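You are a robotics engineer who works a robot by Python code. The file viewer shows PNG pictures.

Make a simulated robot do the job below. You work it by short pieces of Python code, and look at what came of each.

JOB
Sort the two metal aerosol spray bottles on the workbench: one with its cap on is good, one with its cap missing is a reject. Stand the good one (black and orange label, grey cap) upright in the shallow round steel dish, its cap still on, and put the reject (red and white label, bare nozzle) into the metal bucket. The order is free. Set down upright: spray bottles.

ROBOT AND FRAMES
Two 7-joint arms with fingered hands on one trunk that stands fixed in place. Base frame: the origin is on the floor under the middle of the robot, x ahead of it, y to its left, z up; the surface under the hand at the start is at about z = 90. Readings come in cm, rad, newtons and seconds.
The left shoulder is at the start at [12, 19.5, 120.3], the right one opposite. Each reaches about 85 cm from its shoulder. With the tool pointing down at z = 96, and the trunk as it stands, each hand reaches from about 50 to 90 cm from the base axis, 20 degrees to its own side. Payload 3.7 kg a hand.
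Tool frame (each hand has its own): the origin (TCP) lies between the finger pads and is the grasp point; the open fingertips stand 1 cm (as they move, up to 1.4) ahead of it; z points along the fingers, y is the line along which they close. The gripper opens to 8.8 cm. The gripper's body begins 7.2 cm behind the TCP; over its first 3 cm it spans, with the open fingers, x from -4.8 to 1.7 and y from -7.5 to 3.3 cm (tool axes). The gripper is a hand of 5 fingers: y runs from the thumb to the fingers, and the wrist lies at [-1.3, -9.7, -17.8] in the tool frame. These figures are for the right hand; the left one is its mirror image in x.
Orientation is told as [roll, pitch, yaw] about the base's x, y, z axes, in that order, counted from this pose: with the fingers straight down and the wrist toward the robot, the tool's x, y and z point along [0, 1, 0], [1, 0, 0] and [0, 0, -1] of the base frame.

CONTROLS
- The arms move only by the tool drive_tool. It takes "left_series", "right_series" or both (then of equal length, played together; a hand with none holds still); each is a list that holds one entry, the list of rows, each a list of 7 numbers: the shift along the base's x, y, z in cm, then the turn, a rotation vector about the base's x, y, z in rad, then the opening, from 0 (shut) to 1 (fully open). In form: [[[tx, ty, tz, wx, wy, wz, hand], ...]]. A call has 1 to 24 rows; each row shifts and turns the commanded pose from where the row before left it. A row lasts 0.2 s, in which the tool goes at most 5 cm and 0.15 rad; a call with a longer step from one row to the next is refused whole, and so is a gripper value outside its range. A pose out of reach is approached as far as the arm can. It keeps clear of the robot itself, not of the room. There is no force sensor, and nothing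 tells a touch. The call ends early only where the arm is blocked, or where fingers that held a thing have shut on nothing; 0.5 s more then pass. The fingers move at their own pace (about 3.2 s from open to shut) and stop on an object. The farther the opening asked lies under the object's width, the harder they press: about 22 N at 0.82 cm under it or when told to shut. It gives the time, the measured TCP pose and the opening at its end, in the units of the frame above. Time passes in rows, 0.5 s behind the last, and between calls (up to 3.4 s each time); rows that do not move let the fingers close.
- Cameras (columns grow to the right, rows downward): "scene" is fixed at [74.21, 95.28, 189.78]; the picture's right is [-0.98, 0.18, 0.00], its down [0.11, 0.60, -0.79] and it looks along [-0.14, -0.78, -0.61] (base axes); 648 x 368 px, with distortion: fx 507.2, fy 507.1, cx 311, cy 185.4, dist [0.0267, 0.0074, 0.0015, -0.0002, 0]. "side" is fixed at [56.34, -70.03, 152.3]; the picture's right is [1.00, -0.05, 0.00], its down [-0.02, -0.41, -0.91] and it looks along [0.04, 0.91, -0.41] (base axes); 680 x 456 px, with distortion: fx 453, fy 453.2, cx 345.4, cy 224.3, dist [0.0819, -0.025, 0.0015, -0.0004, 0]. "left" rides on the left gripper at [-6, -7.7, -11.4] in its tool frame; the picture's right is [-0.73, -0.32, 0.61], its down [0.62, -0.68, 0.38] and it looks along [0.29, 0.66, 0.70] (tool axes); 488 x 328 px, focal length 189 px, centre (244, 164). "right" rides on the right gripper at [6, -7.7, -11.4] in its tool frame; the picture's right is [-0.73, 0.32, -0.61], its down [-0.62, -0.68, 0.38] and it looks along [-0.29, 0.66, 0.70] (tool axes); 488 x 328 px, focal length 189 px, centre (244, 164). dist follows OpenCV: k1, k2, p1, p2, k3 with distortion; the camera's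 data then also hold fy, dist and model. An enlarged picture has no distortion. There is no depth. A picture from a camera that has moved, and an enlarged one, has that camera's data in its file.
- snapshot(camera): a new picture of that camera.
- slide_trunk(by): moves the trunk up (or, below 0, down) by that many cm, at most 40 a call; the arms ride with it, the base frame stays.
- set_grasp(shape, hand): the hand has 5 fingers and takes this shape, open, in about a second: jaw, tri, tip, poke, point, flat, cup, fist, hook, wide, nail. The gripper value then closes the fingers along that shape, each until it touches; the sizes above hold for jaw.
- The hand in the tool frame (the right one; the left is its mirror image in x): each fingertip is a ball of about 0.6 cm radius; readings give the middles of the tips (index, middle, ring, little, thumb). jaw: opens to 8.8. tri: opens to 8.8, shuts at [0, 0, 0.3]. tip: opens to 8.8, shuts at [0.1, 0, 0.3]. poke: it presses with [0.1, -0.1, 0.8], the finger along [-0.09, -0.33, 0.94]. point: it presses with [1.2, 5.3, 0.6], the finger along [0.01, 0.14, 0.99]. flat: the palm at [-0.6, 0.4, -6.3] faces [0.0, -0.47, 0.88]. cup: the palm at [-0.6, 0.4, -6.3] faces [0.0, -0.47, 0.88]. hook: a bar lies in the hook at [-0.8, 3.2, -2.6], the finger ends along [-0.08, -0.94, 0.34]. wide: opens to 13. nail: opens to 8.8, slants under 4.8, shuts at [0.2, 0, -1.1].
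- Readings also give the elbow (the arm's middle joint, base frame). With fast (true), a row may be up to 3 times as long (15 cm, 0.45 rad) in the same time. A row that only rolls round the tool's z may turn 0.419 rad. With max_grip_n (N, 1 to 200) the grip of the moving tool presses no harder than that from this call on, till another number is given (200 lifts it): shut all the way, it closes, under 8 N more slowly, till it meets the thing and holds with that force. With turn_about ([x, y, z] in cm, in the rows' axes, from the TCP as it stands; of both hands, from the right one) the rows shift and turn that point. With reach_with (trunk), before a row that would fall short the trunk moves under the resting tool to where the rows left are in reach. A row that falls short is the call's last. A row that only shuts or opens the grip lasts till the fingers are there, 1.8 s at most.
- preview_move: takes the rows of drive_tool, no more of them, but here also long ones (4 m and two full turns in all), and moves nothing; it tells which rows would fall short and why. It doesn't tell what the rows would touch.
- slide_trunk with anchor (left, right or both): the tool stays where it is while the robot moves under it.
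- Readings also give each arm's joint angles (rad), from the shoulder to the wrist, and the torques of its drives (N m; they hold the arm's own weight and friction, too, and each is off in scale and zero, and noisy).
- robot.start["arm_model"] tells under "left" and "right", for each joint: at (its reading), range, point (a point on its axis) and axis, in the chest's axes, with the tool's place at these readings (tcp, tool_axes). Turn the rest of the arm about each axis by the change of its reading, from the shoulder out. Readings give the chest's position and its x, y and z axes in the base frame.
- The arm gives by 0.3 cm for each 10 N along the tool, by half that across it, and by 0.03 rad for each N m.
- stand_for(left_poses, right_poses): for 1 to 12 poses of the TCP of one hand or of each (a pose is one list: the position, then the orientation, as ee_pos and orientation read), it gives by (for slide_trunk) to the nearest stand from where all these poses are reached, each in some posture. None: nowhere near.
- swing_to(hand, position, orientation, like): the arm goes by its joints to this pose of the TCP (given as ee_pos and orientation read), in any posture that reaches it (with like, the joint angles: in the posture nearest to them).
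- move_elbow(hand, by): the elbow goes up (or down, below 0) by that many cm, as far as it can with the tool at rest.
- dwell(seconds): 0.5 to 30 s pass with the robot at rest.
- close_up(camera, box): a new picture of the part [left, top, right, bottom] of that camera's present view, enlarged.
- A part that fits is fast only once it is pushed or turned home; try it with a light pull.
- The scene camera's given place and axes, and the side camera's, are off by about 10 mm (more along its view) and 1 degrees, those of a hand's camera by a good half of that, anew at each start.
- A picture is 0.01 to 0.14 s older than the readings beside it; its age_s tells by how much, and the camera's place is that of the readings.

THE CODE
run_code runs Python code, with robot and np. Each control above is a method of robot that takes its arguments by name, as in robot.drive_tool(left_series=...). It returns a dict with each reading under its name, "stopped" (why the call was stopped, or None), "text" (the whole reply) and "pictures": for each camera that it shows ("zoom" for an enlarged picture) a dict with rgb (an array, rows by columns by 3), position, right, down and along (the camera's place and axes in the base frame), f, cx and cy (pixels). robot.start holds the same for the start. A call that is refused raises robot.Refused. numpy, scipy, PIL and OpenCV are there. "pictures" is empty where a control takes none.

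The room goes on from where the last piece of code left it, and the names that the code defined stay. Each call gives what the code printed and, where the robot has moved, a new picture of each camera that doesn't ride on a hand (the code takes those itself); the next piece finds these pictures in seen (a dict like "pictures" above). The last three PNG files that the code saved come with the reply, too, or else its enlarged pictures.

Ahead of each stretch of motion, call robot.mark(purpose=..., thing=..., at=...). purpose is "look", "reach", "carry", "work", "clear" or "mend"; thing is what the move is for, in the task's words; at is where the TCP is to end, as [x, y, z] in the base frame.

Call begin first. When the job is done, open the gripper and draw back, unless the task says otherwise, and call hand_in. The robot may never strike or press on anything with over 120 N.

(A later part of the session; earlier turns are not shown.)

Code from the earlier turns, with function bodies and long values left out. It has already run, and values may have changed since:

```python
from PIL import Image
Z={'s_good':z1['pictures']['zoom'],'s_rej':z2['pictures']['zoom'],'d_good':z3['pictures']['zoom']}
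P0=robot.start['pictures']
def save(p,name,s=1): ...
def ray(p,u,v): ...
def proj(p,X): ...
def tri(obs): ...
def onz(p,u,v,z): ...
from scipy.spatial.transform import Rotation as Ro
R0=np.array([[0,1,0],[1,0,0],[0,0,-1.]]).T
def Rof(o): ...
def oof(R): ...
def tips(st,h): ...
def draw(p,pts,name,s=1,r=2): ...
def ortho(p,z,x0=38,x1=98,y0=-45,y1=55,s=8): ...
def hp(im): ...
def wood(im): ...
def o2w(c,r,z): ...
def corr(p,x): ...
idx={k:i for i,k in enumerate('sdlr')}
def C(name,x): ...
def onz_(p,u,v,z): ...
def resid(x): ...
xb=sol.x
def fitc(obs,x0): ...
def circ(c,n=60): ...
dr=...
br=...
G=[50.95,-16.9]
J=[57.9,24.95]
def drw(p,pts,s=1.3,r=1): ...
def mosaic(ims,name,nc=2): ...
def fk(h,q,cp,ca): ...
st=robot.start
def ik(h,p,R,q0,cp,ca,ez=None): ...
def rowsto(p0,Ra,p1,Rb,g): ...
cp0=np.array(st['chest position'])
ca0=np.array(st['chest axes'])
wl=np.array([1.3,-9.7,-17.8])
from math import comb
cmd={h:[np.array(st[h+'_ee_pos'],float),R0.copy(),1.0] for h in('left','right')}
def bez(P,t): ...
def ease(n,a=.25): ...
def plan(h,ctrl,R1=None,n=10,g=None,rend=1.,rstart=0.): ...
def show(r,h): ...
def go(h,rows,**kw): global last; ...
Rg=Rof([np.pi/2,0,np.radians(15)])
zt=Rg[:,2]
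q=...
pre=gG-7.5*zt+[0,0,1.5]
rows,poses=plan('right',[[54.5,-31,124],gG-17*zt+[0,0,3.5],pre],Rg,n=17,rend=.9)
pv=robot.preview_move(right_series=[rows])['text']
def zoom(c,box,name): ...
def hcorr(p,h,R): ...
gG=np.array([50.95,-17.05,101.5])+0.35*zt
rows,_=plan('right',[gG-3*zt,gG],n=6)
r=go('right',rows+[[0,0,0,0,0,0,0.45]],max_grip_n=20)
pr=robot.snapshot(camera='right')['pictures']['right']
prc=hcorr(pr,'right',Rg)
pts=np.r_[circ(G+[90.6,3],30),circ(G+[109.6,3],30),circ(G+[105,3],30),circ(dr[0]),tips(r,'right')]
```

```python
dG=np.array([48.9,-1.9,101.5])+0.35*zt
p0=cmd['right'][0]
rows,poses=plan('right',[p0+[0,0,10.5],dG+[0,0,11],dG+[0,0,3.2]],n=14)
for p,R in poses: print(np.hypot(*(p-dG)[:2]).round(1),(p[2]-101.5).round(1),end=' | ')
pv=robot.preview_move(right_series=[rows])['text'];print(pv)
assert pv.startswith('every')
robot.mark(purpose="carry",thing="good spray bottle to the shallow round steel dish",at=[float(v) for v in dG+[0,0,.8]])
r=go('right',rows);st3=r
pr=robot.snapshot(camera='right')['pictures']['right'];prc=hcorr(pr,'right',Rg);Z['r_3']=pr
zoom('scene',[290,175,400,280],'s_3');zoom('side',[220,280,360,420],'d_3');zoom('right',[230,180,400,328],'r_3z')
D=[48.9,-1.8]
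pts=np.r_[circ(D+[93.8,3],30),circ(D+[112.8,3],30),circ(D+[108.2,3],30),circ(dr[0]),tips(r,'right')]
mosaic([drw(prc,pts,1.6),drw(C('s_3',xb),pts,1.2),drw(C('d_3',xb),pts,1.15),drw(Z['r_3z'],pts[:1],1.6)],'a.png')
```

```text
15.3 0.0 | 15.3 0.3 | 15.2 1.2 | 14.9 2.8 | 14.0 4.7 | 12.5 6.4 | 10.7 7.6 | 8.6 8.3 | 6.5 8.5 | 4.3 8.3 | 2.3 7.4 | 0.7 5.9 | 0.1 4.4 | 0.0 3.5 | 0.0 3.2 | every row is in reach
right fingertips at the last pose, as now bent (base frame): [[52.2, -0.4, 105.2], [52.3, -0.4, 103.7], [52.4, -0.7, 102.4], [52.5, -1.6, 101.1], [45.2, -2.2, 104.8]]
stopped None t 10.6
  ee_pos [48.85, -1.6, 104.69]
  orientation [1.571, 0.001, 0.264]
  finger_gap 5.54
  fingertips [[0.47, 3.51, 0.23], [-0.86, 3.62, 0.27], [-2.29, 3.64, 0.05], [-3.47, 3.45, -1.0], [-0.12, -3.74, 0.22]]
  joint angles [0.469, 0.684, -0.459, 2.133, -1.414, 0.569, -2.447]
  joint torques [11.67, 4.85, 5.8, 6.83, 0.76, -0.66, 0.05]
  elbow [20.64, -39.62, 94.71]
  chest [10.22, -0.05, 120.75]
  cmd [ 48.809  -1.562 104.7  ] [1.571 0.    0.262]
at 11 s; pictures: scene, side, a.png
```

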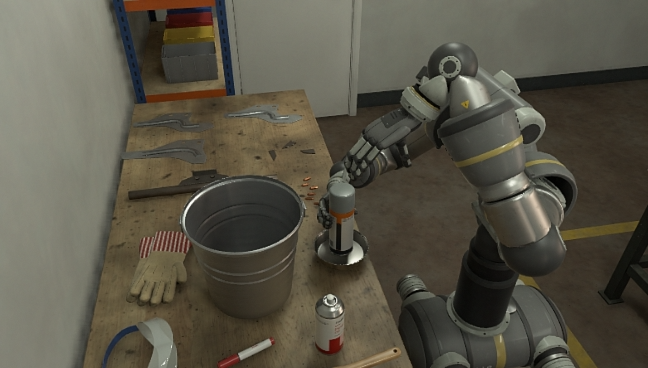

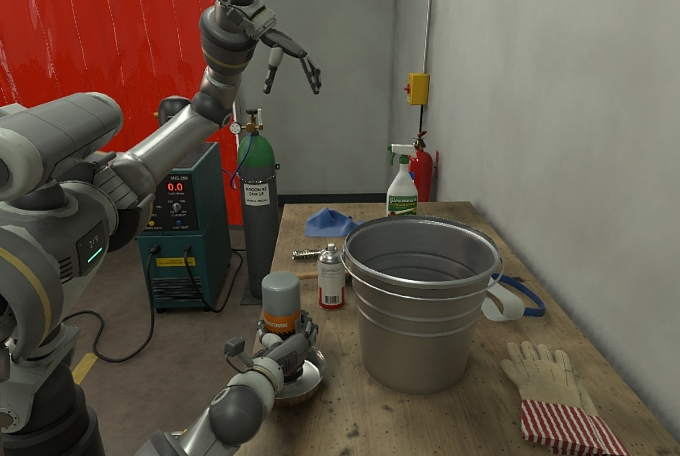

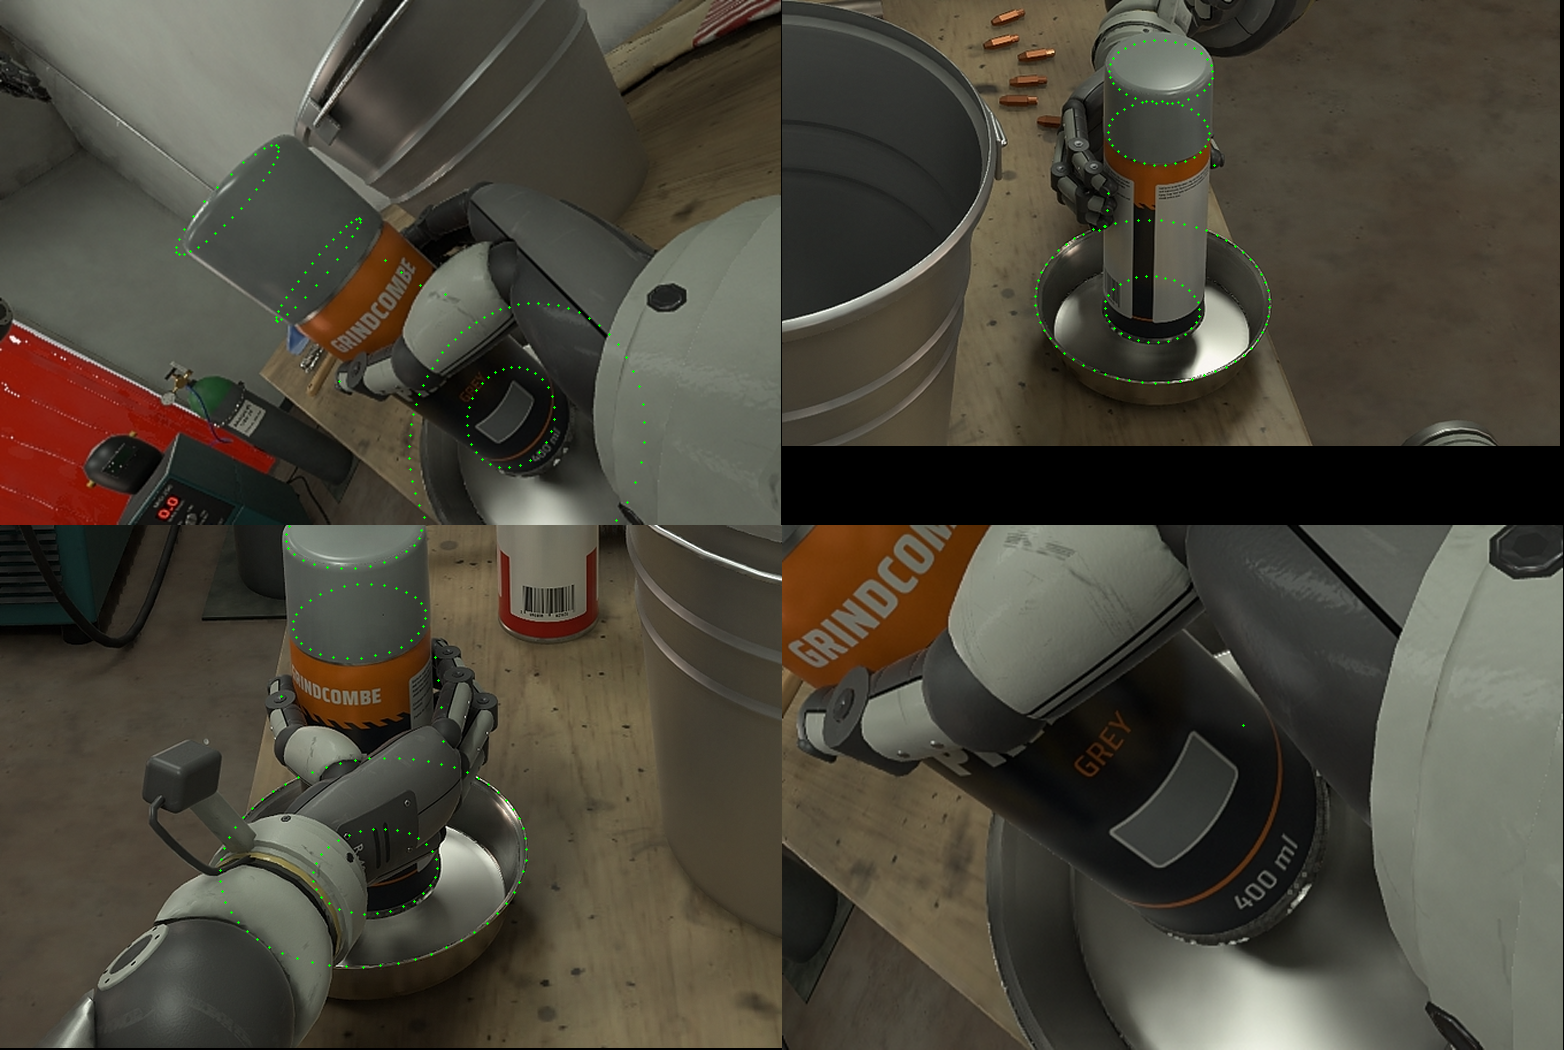

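```python
rows=[[0,0,-d,0,0,0,cmd['right'][2]] for d in (.6,.8,.55,.3,.15)]
r=go('right',rows);st4=r
zoom('scene',[290,175,400,280],'s_4');zoom('side',[220,280,360,420],'d_4');zoom('right',[230,180,400,328],'r_4z')
pts=np.r_[circ(D+[91.4,3],30),circ(D+[110.4,3],30),circ(D+[105.8,3],30),circ(dr[0]),tips(r,'right')]
mosaic([drw(Z['r_3z'],pts[:1],1.6),drw(C('s_4',xb),pts,1.2),drw(C('d_4',xb),pts,1.15),drw(Z['r_4z'],pts[:1],1.6)],'a.png')
```

```text
stopped None t 12.0
  ee_pos [48.78, -1.49, 102.73]
  orientation [1.573, -0.008, 0.263]
  finger_gap 5.56
  fingertips [[0.6, 3.37, 0.24], [-0.92, 3.46, 0.31], [-2.21, 3.57, 0.04], [-3.36, 3.52, -1.02], [0.18, -3.72, 0.17]]
  joint angles [0.426, 0.651, -0.45, 2.091, -1.365, 0.583, -2.564]
  joint torques [6.36, 6.38, 3.48, 2.44, -0.3, 0.6, -0.09]
  elbow [19.93, -38.56, 93.86]
  chest [10.05, -0.01, 120.69]
  cmd [ 48.809  -1.562 102.3  ] [1.571 0.    0.262]
at 12 s; pictures: scene, side, a.png
```

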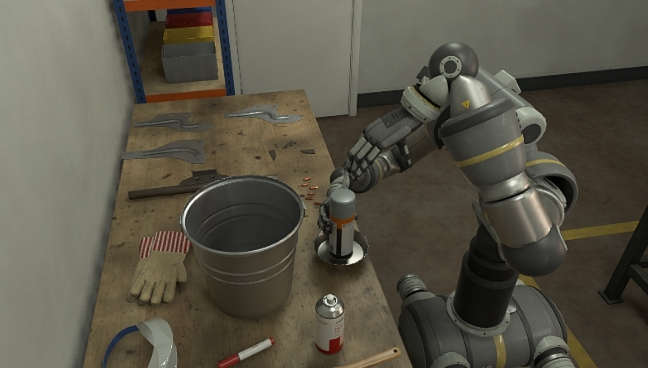

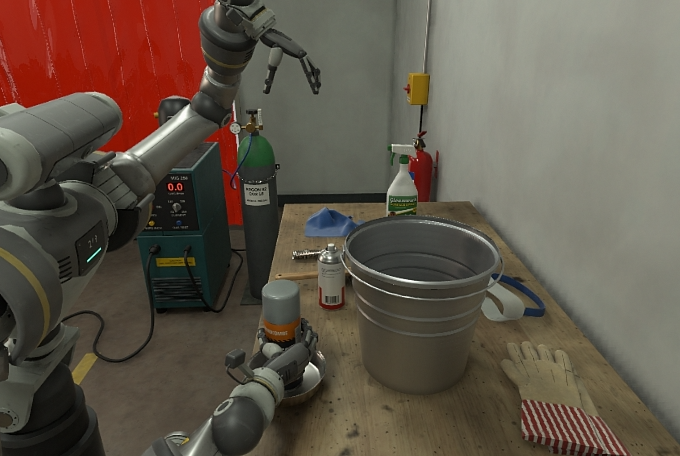

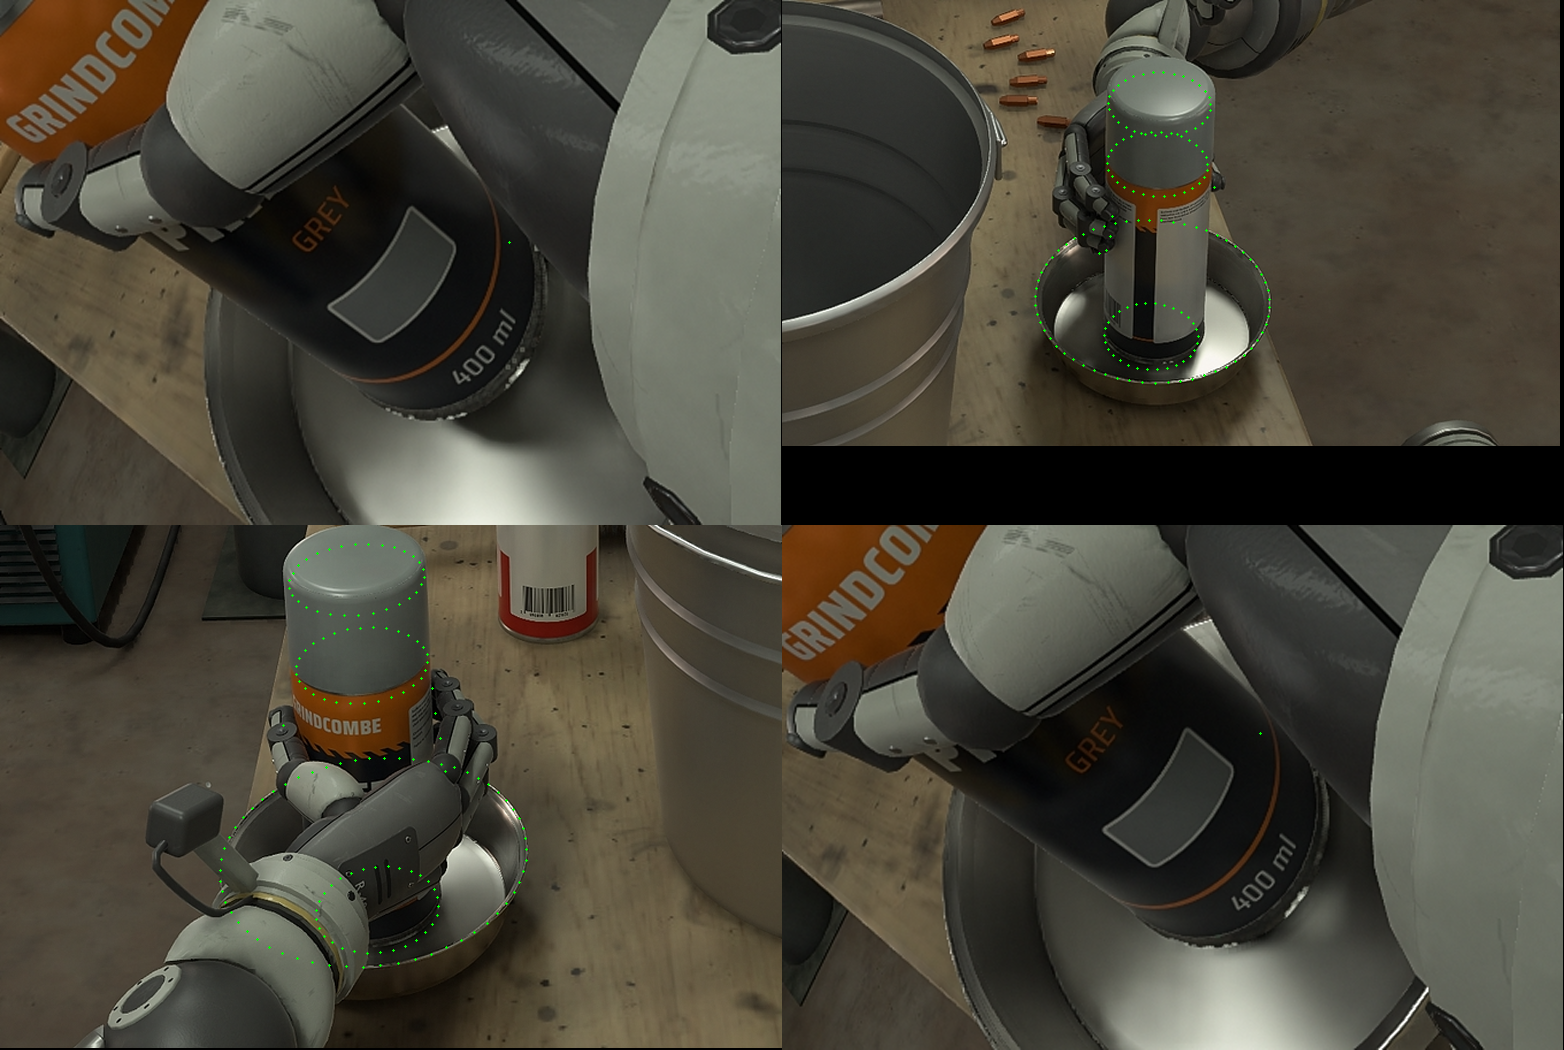

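```python
p0=cmd['right'][0]
end=p0-17*zt+[0,0,8]
rows,poses=plan('right',[p0-10*zt+[0,0,1.5],end],n=8,g=1.0)
rows=[[0,0,0,0,0,0,1.0]]+rows
pv=robot.preview_move(right_series=[rows])['text'];print(pv)
assert pv.startswith('every')
robot.mark(purpose="clear",thing="good spray bottle standing in the dish",at=[float(v) for v in end])
r=go('right',rows);st5=r
zoom('scene',[290,175,400,280],'s_5');zoom('side',[220,270,360,420],'d_5');zoom('side',[170,330,330,456],'d_5c');zoom('scene',[280,110,370,200],'s_5c')
zoom('side',[200,0,340,110],'d_5l')
pr=robot.snapshot(camera='right')['pictures']['right'];Z['r_5']=pr
pts=np.r_[circ(D+[91.8,3],30),circ(D+[110.8,3],30),circ(dr[0]),tips(r,'right'),[pr['position']],[P0['left']['position']],tips(r,'left'),circ(br[0])]
mosaic([drw(C(n,xb),pts,1.15) for n in['s_5','d_5','d_5c','s_5c','d_5l']]+[drw(hcorr(pr,'right',Rg),pts,1.6)],'a.png')
```

```text
every row is in reach
right fingertips at the last pose, as now bent (base frame): [[56.6, -16.8, 110.9], [56.6, -16.8, 109.4], [56.8, -17.1, 108.1], [56.9, -18.1, 106.9], [49.7, -18.8, 110.5]]
stopped None t 15.2
  ee_pos [53.41, -18.19, 110.37]
  orientation [1.569, 0.002, 0.264]
  finger_gap 8.7
  fingertips [[0.51, 4.78, 0.25], [-0.96, 5.01, 0.29], [-2.27, 4.91, -0.01], [-3.56, 4.84, -1.57], [0.14, -5.11, 0.12]]
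  joint angles [0.471, 0.855, -0.079, 1.892, -0.932, 0.932, -2.669]
  joint torques [10.42, 9.38, 5.68, 4.34, 0.53, 0.01, -0.01]
  elbow [20.04, -44.35, 99.68]
  chest [10.06, -0.04, 120.72]
  cmd [ 53.209 -17.983 110.3  ] [1.571 0.    0.262]
at 15 s; pictures: scene, side, a.png
```

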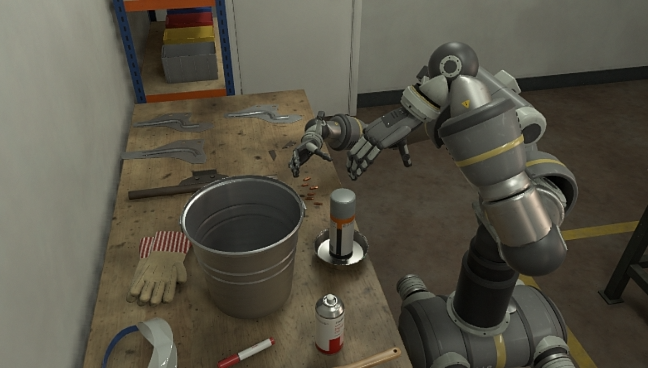

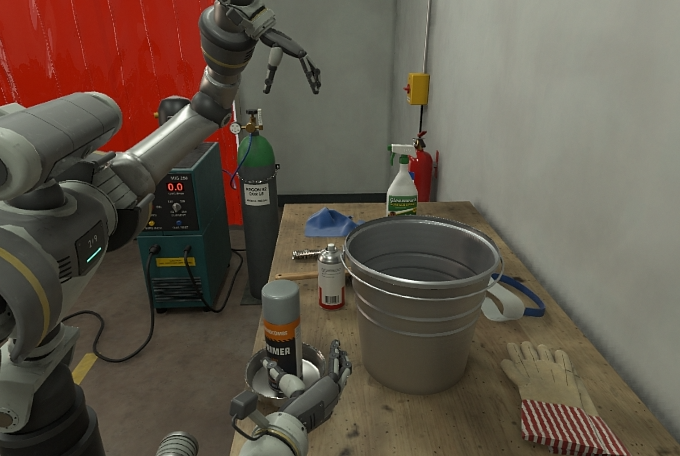

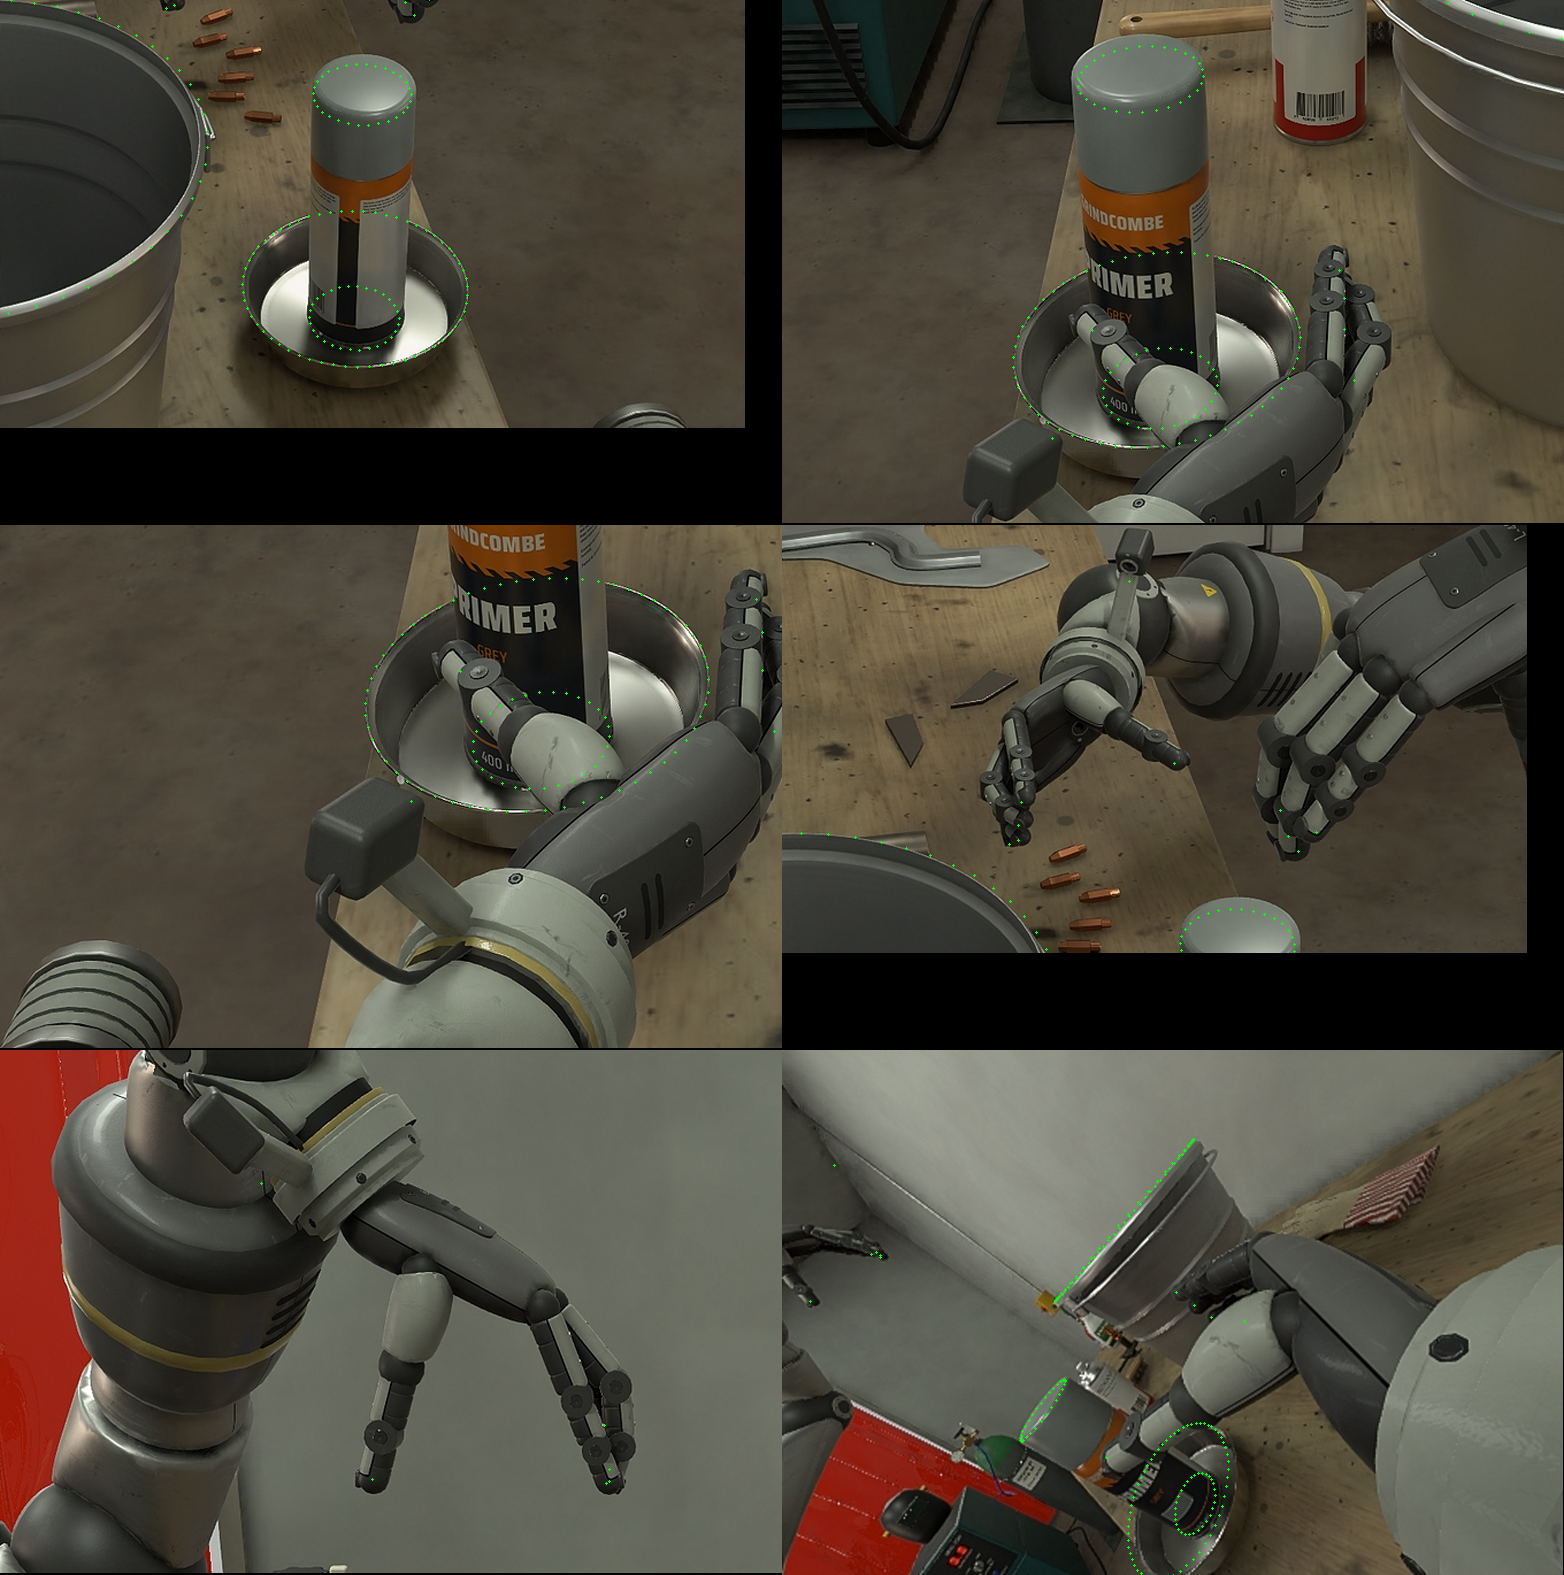

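```python
zoom('scene',[175,170,312,258],'s_b');zoom('side',[335,205,510,310],'d_b');zoom('left',[285,10,465,145],'l_b')
cam={n:C(n,xb) for n in Z}
pts=np.r_[circ([73.65,4.73,115.8,13.8],90)]
for n,f in zip(['s_b','d_b','l_b'],'abc'): Image.fromarray(drw(cam[n],pts,2)).save(f+'.png')
```

```text
at 15 s; pictures: a.png, b.png, c.png
```

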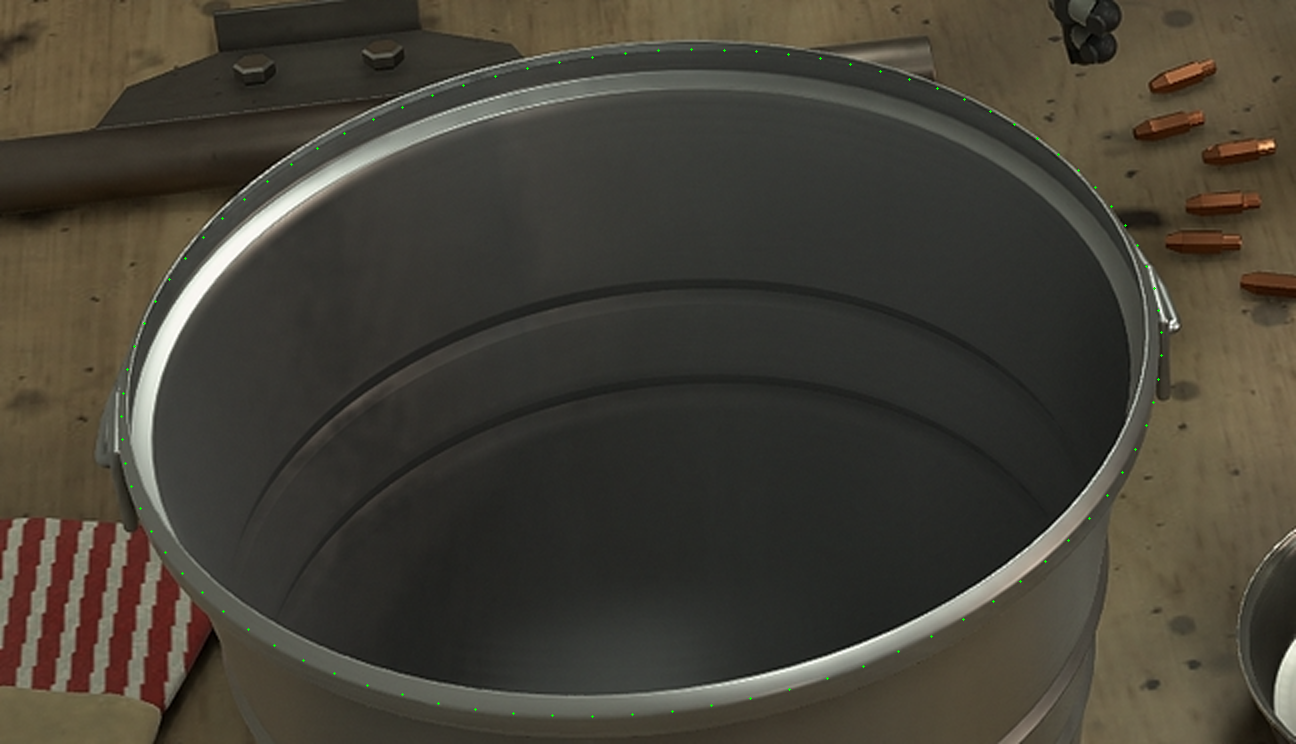

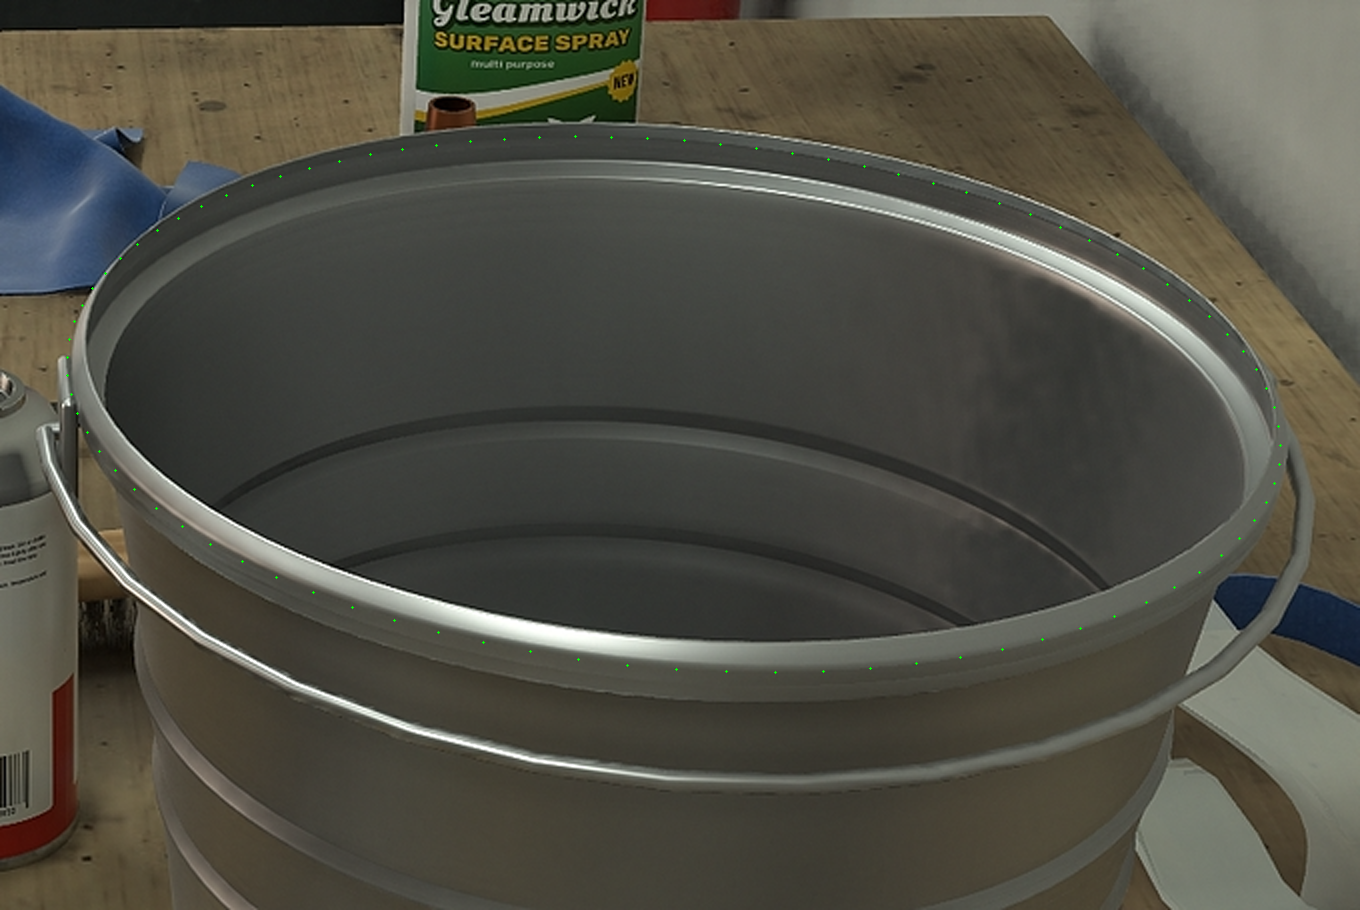

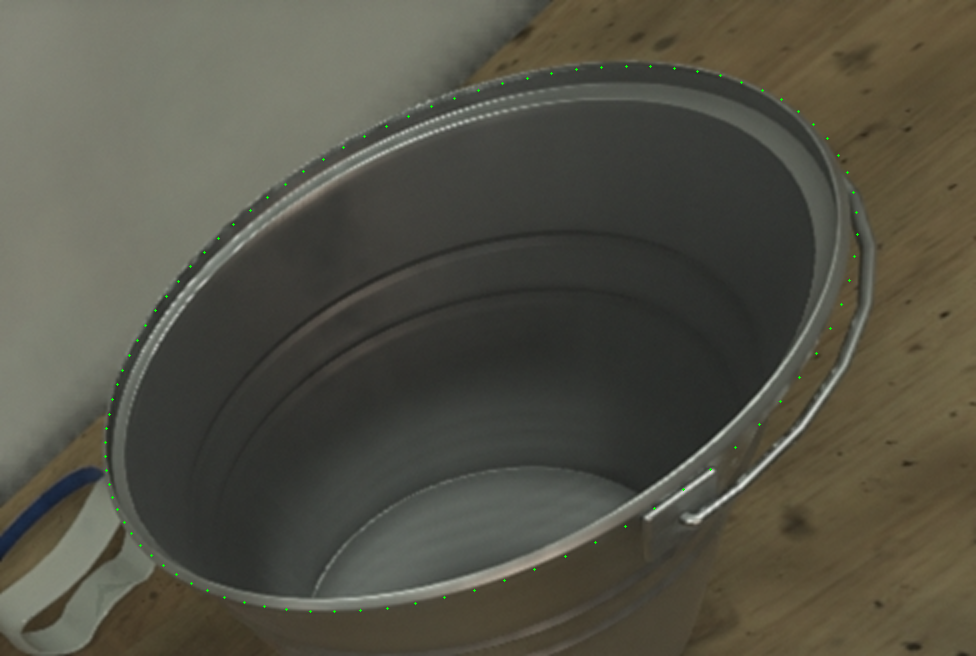

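```python
h2=lambda L:[(u/2,v/2) for u,v in L]
top=fitc([('s_b',h2([(130,410),(690,43),(1146,330),(600,695),(300,645),(950,596)])),('d_b',h2([(85,350),(580,126),(1274,420),(780,642),(400,590),(1100,592)])),('l_b',h2([(838,215),(320,598),(600,519),(630,63),(111,450)]))],[73,4,116,13]);print('top',top)
led=fitc([('s_b',h2([(153,430),(690,91),(1130,370),(300,203),(1000,175)])),('d_b',h2([(106,385),(590,178),(1243,460),(1000,247),(300,222)])),('l_b',h2([(815,240),(620,100),(126,460),(400,148)]))],[73,4,115,13]);print('ledge',led)
bf=fitc([('l_b',h2([(316,590),(370,520),(450,478),(530,466),(630,492)])),('r_0',[(90,97.5),(62,103),(120,108),(135,120)])],[72,4,91,10]);print('floor',bf)
BC=np.array([73.6,4.7])
prof=np.array([[9.6,91.5],[12.8,115],[13.2,116.2],[13.8,116.0],[14.3,113]])
def dprof(P):
    q=np.c_[np.linalg.norm(P[:,:2]-BC,axis=1),P[:,2]];d=np.full(len(P),1e9)
    for a,b in zip(prof[:-1],prof[1:]):
        t=np.clip((q-a)@(b-a)/((b-a)@(b-a)),0,1);d=np.minimum(d,np.linalg.norm(q-a-t[:,None]*(b-a),axis=1))
    return d
HS={'cam':[(-6.3,-8.4,-12.1,1.5),(-6.9,-9.8,-13.6,1.5),(-6.5,-11,-15.5,.4)],'fing':[(3.9,5.2,-1.5,.9),(3.9,4.4,-3,.9),(2.5,5.3,-1.2,.9),(.9,5.4,-1.2,.9),(-.9,5.2,-3.5,.9),(.9,5.2,.3,.7)],'thumb':[(0,-5,0,.8)],'wrist':[(1.3,-6.1,-13.2,3.9),(1.3,-9.7,-17.8,3.4)]}
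def clear(p,R,elb):
    o={}
    for k,v in HS.items():
        v=np.array(v);o[k]=(dprof(p+v[:,:3]@R.T)-v[:,3]).min()
    w=p+R@wl;a=(elb-w)/np.linalg.norm(elb-w);u=np.cross(a,[0,0,1]);u/=np.linalg.norm(u);v=np.cross(a,u)
    t=np.linspace(0,2*np.pi,36);P=[]
    for s,rad in [(0,3.2),(2,3.2),(4,3.3),(6,3.5),(6.3,5),(7,6),(8,6.3),(10,6.1),(12,5.8),(14,5.3),(18,4),(24,4),(31,4.5)]:
        P.append(w+s*a+rad*(np.outer(np.cos(t),u)+np.outer(np.sin(t),v)))
    P=np.vstack(P);o['fore']=dprof(P).min()
    o['good']=np.hypot(np.maximum(np.linalg.norm(P[:,:2]-D,axis=1)-3.1,0),np.maximum(P[:,2]-111.3,0)).min()
    return {k:round(float(x),1) for k,x in o.items()}
q0=np.array(st['left_joint angles'])
for yaw in [0,-.3,-.6,-.9]:
    R=Rof([0,0,yaw]);p=np.r_[BC,102.5]+R@[1.4,2.6,0]
    print('yaw',yaw,p.round(1),robot.preview_move(left_series=[[rowsto(cmd['left'][0],R0,[57.9,25,112],R,1),[0,0,-10,0,0,0,1],[0,0,29,0,0,0,1],[p[0]-57.9,p[1]-25,0,0,0,0,1],[0,0,-28.5,0,0,0,1]]])['text'].split('\n')[0])
    for ez in [110,120,128,135]:
        q=q0
        for i in range(6): q,e,pt=ik('left',p,R,q,cp0,ca0,ez)
        print('   ',q.round(2),round(e,2),pt[3].round(),clear(p,R,pt[3]))
```

```text
top (array([ 73.763,   4.741, 116.228,  13.455]), np.float64(0.2554109841195409))
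ledge (array([ 73.823,   4.758, 114.877,  12.994]), np.float64(0.17562741733460463))
floor (array([73.695,  4.687, 91.524,  9.822]), np.float64(0.3678205826932146))
yaw 0 [ 76.2   6.1 102.5] every row is in reach
    [ 1.43  0.24 -0.87  1.23  0.56 -1.47  0.68] 0.0 [ 43.  25. 110.] {'cam': 2.4, 'fing': 1.0, 'thumb': 7.4, 'wrist': 3.5, 'fore': 0.0, 'good': 9.9}
    [ 1.8   0.37 -1.55  1.23  1.04 -1.18  0.96] 0.0 [ 44.  29. 120.] {'cam': 2.4, 'fing': 1.0, 'thumb': 7.4, 'wrist': 3.5, 'fore': 0.0, 'good': 11.9}
    [ 2.09  0.3  -2.09  1.23  1.39 -0.89  1.09] 0.0 [ 44.  27. 128.] {'cam': 2.4, 'fing': 1.0, 'thumb': 7.4, 'wrist': 3.5, 'fore': 1.3, 'good': 12.7}
    [ 2.31  0.1  -2.57  1.23  1.83 -0.58  1.07] 0.0 [ 43.  21. 134.] {'cam': 2.4, 'fing': 1.0, 'thumb': 7.4, 'wrist': 3.5, 'fore': 3.0, 'good': 12.6}
yaw -0.3 [ 76.5   5.3 102.5] every row is in reach
    [ 1.43  0.25 -0.83  1.19  0.72 -1.36  0.35] 0.0 [ 43.  25. 110.] {'cam': 2.4, 'fing': 1.0, 'thumb': 7.4, 'wrist': 3.5, 'fore': 0.0, 'good': 11.4}
    [ 1.8   0.39 -1.55  1.19  1.21 -1.02  0.6 ] 0.0 [ 44.  29. 120.] {'cam': 2.4, 'fing': 1.0, 'thumb': 7.4, 'wrist': 3.5, 'fore': 0.0, 'good': 13.4}
    [ 2.1   0.31 -2.11  1.19  1.61 -0.72  0.66] 0.0 [ 44.  27. 128.] {'cam': 2.4, 'fing': 1.0, 'thumb': 7.4, 'wrist': 3.5, 'fore': 1.5, 'good': 14.1}
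    [ 2.29  0.13 -2.57  1.19  2.14 -0.45  0.51] 0.0 [ 43.  22. 133.] {'cam': 2.4, 'fing': 1.0, 'thumb': 7.4, 'wrist': 3.5, 'fore': 2.9, 'good': 13.9}
yaw -0.6 [ 76.5   4.4 102.5] left hand would fall short: row 4 (row 4: the arm is stretched; short by 0.4 cm and 0.0 rad; another posture of the arm reaches the last pose; with reach_with the robot looks for a place from which the rows are in reach)
    [ 1.42  0.21 -0.74  1.1   0.86 -1.33 -0.04] 0.0 [ 44.  24. 110.] {'cam': 2.4, 'fing': 1.0, 'thumb': 7.4, 'wrist': 3.5, 'fore': 0.0, 'good': 12.6}
    [ 1.8   0.38 -1.55  1.1   1.46 -0.94  0.15] 0.0 [ 44.  29. 120.] {'cam': 2.4, 'fing': 1.0, 'thumb': 7.4, 'wrist': 3.5, 'fore': 0.1, 'good': 14.8}
    [ 2.1   0.29 -2.17  1.1   2.03 -0.63  0.07] 0.0 [ 44.  27. 128.] {'cam': 2.4, 'fing': 1.0, 'thumb': 7.4, 'wrist': 3.5, 'fore': 1.3, 'good': 15.4}
    [ 2.25  0.14 -2.57  1.1   2.64 -0.46 -0.23] 0.01 [ 43.  23. 132.] {'cam': 2.4, 'fing': 1.0, 'thumb': 7.4, 'wrist': 3.5, 'fore': 2.3, 'good': 15.1}
yaw -0.9 [ 76.3   3.5 102.5] left hand would fall short: row 4 (row 4: the arm is stretched; short by 2.9 cm and 0.0 rad; another posture of the arm reaches the last pose; with reach_with the robot looks for a place from which the rows are in reach)
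    [ 1.42  0.11 -0.54  0.95  0.89 -1.42 -0.46] 0.0 [ 44.  22. 110.] {'cam': 2.4, 'fing': 1.0, 'thumb': 7.4, 'wrist': 3.5, 'fore': 0.2, 'good': 13.0}
    [ 1.8   0.33 -1.54  0.95  1.75 -0.96 -0.34] 0.0 [ 45.  27. 120.] {'cam': 2.4, 'fing': 1.0, 'thumb': 7.4, 'wrist': 3.5, 'fore': 0.0, 'good': 16.0}
    [ 2.1   0.22 -2.28  0.95  2.57 -0.68 -0.6 ] 0.0 [ 44.  25. 128.] {'cam': 2.4, 'fing': 1.0, 'thumb': 7.4, 'wrist': 3.5, 'fore': 0.5, 'good': 16.4}
    [ 2.17  0.16 -2.48  0.95  2.86 -0.64 -0.74] 0.02 [ 44.  23. 130.] {'cam': 2.4, 'fing': 1.0, 'thumb': 7.4, 'wrist': 3.5, 'fore': 0.9, 'good': 16.3}
at 15 s; pictures: scene, side
```

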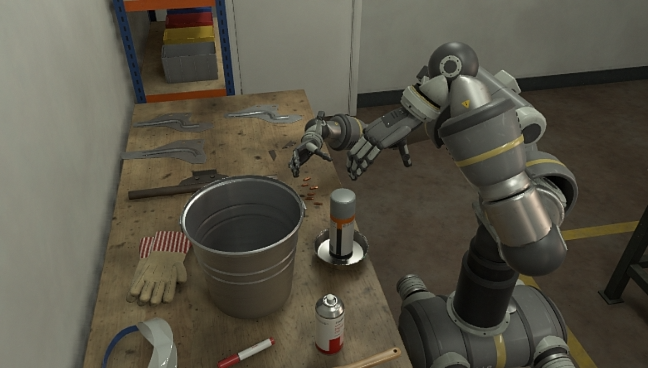

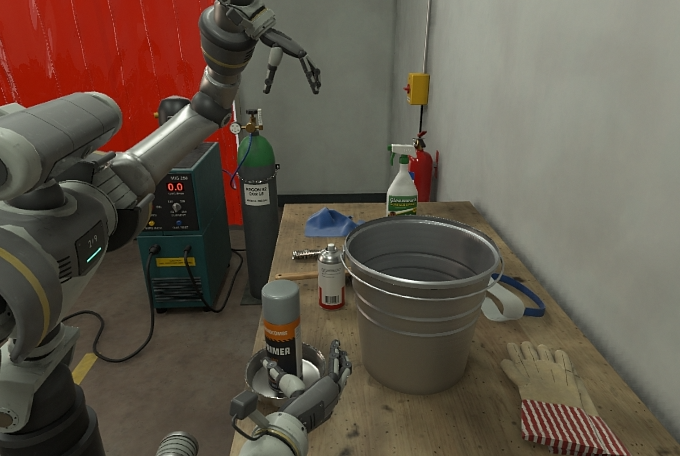

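```python
BC=np.array([73.75,4.72]);prof=np.array([[9.7,91.5],[12.9,114.9],[13.3,116.2],[13.8,116.0],[14.3,113]])
gJ=np.array([57.9,24.95,101.9])-R0@[0.5,0,0];preJ=gJ+[0,0,9]
pB=np.r_[BC,102.7]+R0@[1.2,2.2,0]
for ez in [125,132,138,143]:
    q=q0
    for i in range(6): q,e,pt=ik('left',preJ,R0,q,cp0,ca0,ez)
    print(ez,q.round(2),round(e,2),pt[3].round())
    print('   path',[fk('left',q0+(q-q0)*t,cp0,ca0)[0].round().tolist() for t in np.linspace(0,1,7)])
    qq=q
    for a,b in [(preJ,gJ),(gJ,gJ+[0,0,29]),(gJ+[0,0,29],pB+[0,0,28]),(pB+[0,0,28],pB)]:
        for t in np.linspace(0,1,8): qq,e,pt=ik('left',a+(b-a)*t,R0,qq,cp0,ca0)
        print('      ',b.round(),qq.round(2),pt[3].round())
    print('      ',clear(pB,R0,pt[3]))
```

```text
125 [ 2.12  1.15 -1.67  2.08  1.24 -1.29  0.99] 0.0 [ 28.  49. 125.]
   path [[50.0, 28.0, 140.0], [53.0, 27.0, 136.0], [56.0, 27.0, 132.0], [58.0, 27.0, 127.0], [59.0, 26.0, 122.0], [59.0, 25.0, 116.0], [58.0, 24.0, 111.0]]
       [ 58.  24. 102.] [ 1.96  1.16 -1.76  2.12  1.02 -1.15  1.1 ] [ 28.  49. 122.]
       [ 58.  24. 131.] [ 2.42  0.95 -1.49  1.72  1.56 -1.62  0.77] [ 30.  45. 133.]
       [ 76.   6. 131.] [ 2.28  0.13 -1.55  0.69  1.47 -1.44  0.56] [ 42.  21. 136.]
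       [ 76.   6. 103.] [ 1.91  0.37 -1.74  1.25  1.16 -1.09  1.03] [ 44.  29. 123.]
       {'cam': 2.2, 'fing': 1.5, 'thumb': 7.3, 'wrist': 3.5, 'fore': 0.3, 'good': 12.2}
132 [ 2.6   1.06 -2.25  2.08  1.34 -1.05  1.06] 0.0 [ 26.  47. 132.]
   path [[50.0, 28.0, 140.0], [54.0, 26.0, 137.0], [56.0, 26.0, 133.0], [58.0, 25.0, 128.0], [59.0, 25.0, 123.0], [59.0, 25.0, 117.0], [58.0, 24.0, 111.0]]
       [ 58.  24. 102.] [ 2.42  1.06 -2.32  2.12  1.07 -0.93  1.24] [ 28.  47. 129.]
       [ 58.  24. 131.] [ 2.82  0.9  -2.04  1.72  1.77 -1.36  0.74] [ 25.  44. 139.]
       [ 76.   6. 131.] [ 2.41  0.11 -1.96  0.69  1.85 -1.29  0.55] [ 40.  20. 138.]
       [ 76.   6. 103.] [ 2.16  0.26 -2.2   1.25  1.48 -0.82  1.11] [ 44.  26. 130.]
       {'cam': 2.2, 'fing': 1.5, 'thumb': 7.3, 'wrist': 3.5, 'fore': 2.1, 'good': 12.7}
138 [ 2.82  0.92 -2.57  2.08  1.42 -0.86  1.11] 0.0 [ 26.  45. 137.]
   path [[50.0, 28.0, 140.0], [54.0, 25.0, 137.0], [57.0, 23.0, 133.0], [59.0, 23.0, 128.0], [60.0, 23.0, 122.0], [60.0, 23.0, 117.0], [58.0, 24.0, 111.0]]
       [ 58.  24. 102.] [ 2.59  0.95 -2.57  2.12  1.08 -0.8   1.33] [ 29.  45. 133.]
       [ 58.  24. 131.] [ 2.97  0.84 -2.27  1.72  1.87 -1.24  0.71] [ 23.  43. 141.]
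       [ 76.   6. 131.] [ 2.46  0.09 -2.12  0.69  2.01 -1.24  0.53] [ 40.  20. 139.]
       [ 76.   6. 103.] [ 2.25  0.19 -2.39  1.25  1.64 -0.69  1.11] [ 43.  24. 132.]
       {'cam': 2.2, 'fing': 1.5, 'thumb': 7.3, 'wrist': 3.5, 'fore': 2.8, 'good': 12.8}
143 [ 2.82  0.92 -2.57  2.08  1.42 -0.86  1.11] 0.02 [ 26.  45. 137.]
   path [[50.0, 28.0, 140.0], [54.0, 25.0, 137.0], [57.0, 23.0, 133.0], [59.0, 23.0, 128.0], [60.0, 23.0, 122.0], [60.0, 23.0, 117.0], [58.0, 24.0, 111.0]]
       [ 58.  24. 102.] [ 2.59  0.95 -2.57  2.12  1.08 -0.8   1.33] [ 29.  45. 133.]
       [ 58.  24. 131.] [ 2.97  0.84 -2.27  1.72  1.87 -1.24  0.71] [ 23.  43. 141.]
       [ 76.   6. 131.] [ 2.46  0.09 -2.12  0.69  2.01 -1.24  0.53] [ 40.  20. 139.]
       [ 76.   6. 103.] [ 2.25  0.19 -2.39  1.25  1.64 -0.69  1.11] [ 43.  24. 132.]
       {'cam': 2.2, 'fing': 1.5, 'thumb': 7.3, 'wrist': 3.5, 'fore': 2.8, 'good': 12.8}
at 15 s; pictures: none, as the robot has not moved
```

```python
q=q0
for i in range(6): q,e,pt=ik('left',preJ,R0,q,cp0,ca0,134)
print(q)
robot.mark(purpose="reach",thing="reject spray bottle (red and white label, bare nozzle)",at=[float(v) for v in gJ])
r=robot.swing_to(hand='left',position=[float(v) for v in preJ],orientation=[0,0,0],like=[float(v) for v in q]);show(r,'left');st6=r
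cmd['left'][0]=preJ.copy()
pl=robot.snapshot(camera='left')['pictures']['left'];Z['l_6']=pl
zoom('scene',[270,225,400,368],'s_6');zoom('side',[270,195,390,320],'d_6')
pts=np.r_[circ(J+[90.6,3.2],30),circ(J+[103.2,3.2],30),[J+[106.4]],tips(r,'left')]
mosaic([drw(C('l_6',xb),pts,1.6),drw(C('s_6',xb),pts,1.2),drw(C('d_6',xb),pts,1.15)],'a.png')
```

```text
[ 2.697  1.011 -2.384  2.083  1.37  -0.982  1.08 ]
stopped None t 17.8
  ee_pos [57.91, 24.43, 110.84]
  orientation [-0.003, -0.002, 0.001]
  finger_gap 8.76
  fingertips [[-0.55, 4.87, 0.25], [0.91, 4.98, 0.33], [2.27, 4.98, 0.03], [3.57, 4.78, -1.66], [0.02, -4.92, 0.12]]
  joint angles [2.639, 1.042, -2.3, 2.08, 1.354, -1.026, 1.068]
  joint torques [11.15, -6.58, 6.82, -2.8, -0.3, 0.09, -0.03]
  elbow [26.04, 47.25, 132.61]
  chest [10.31, 0.02, 120.65]
at 18 s; pictures: scene, side, a.png
```

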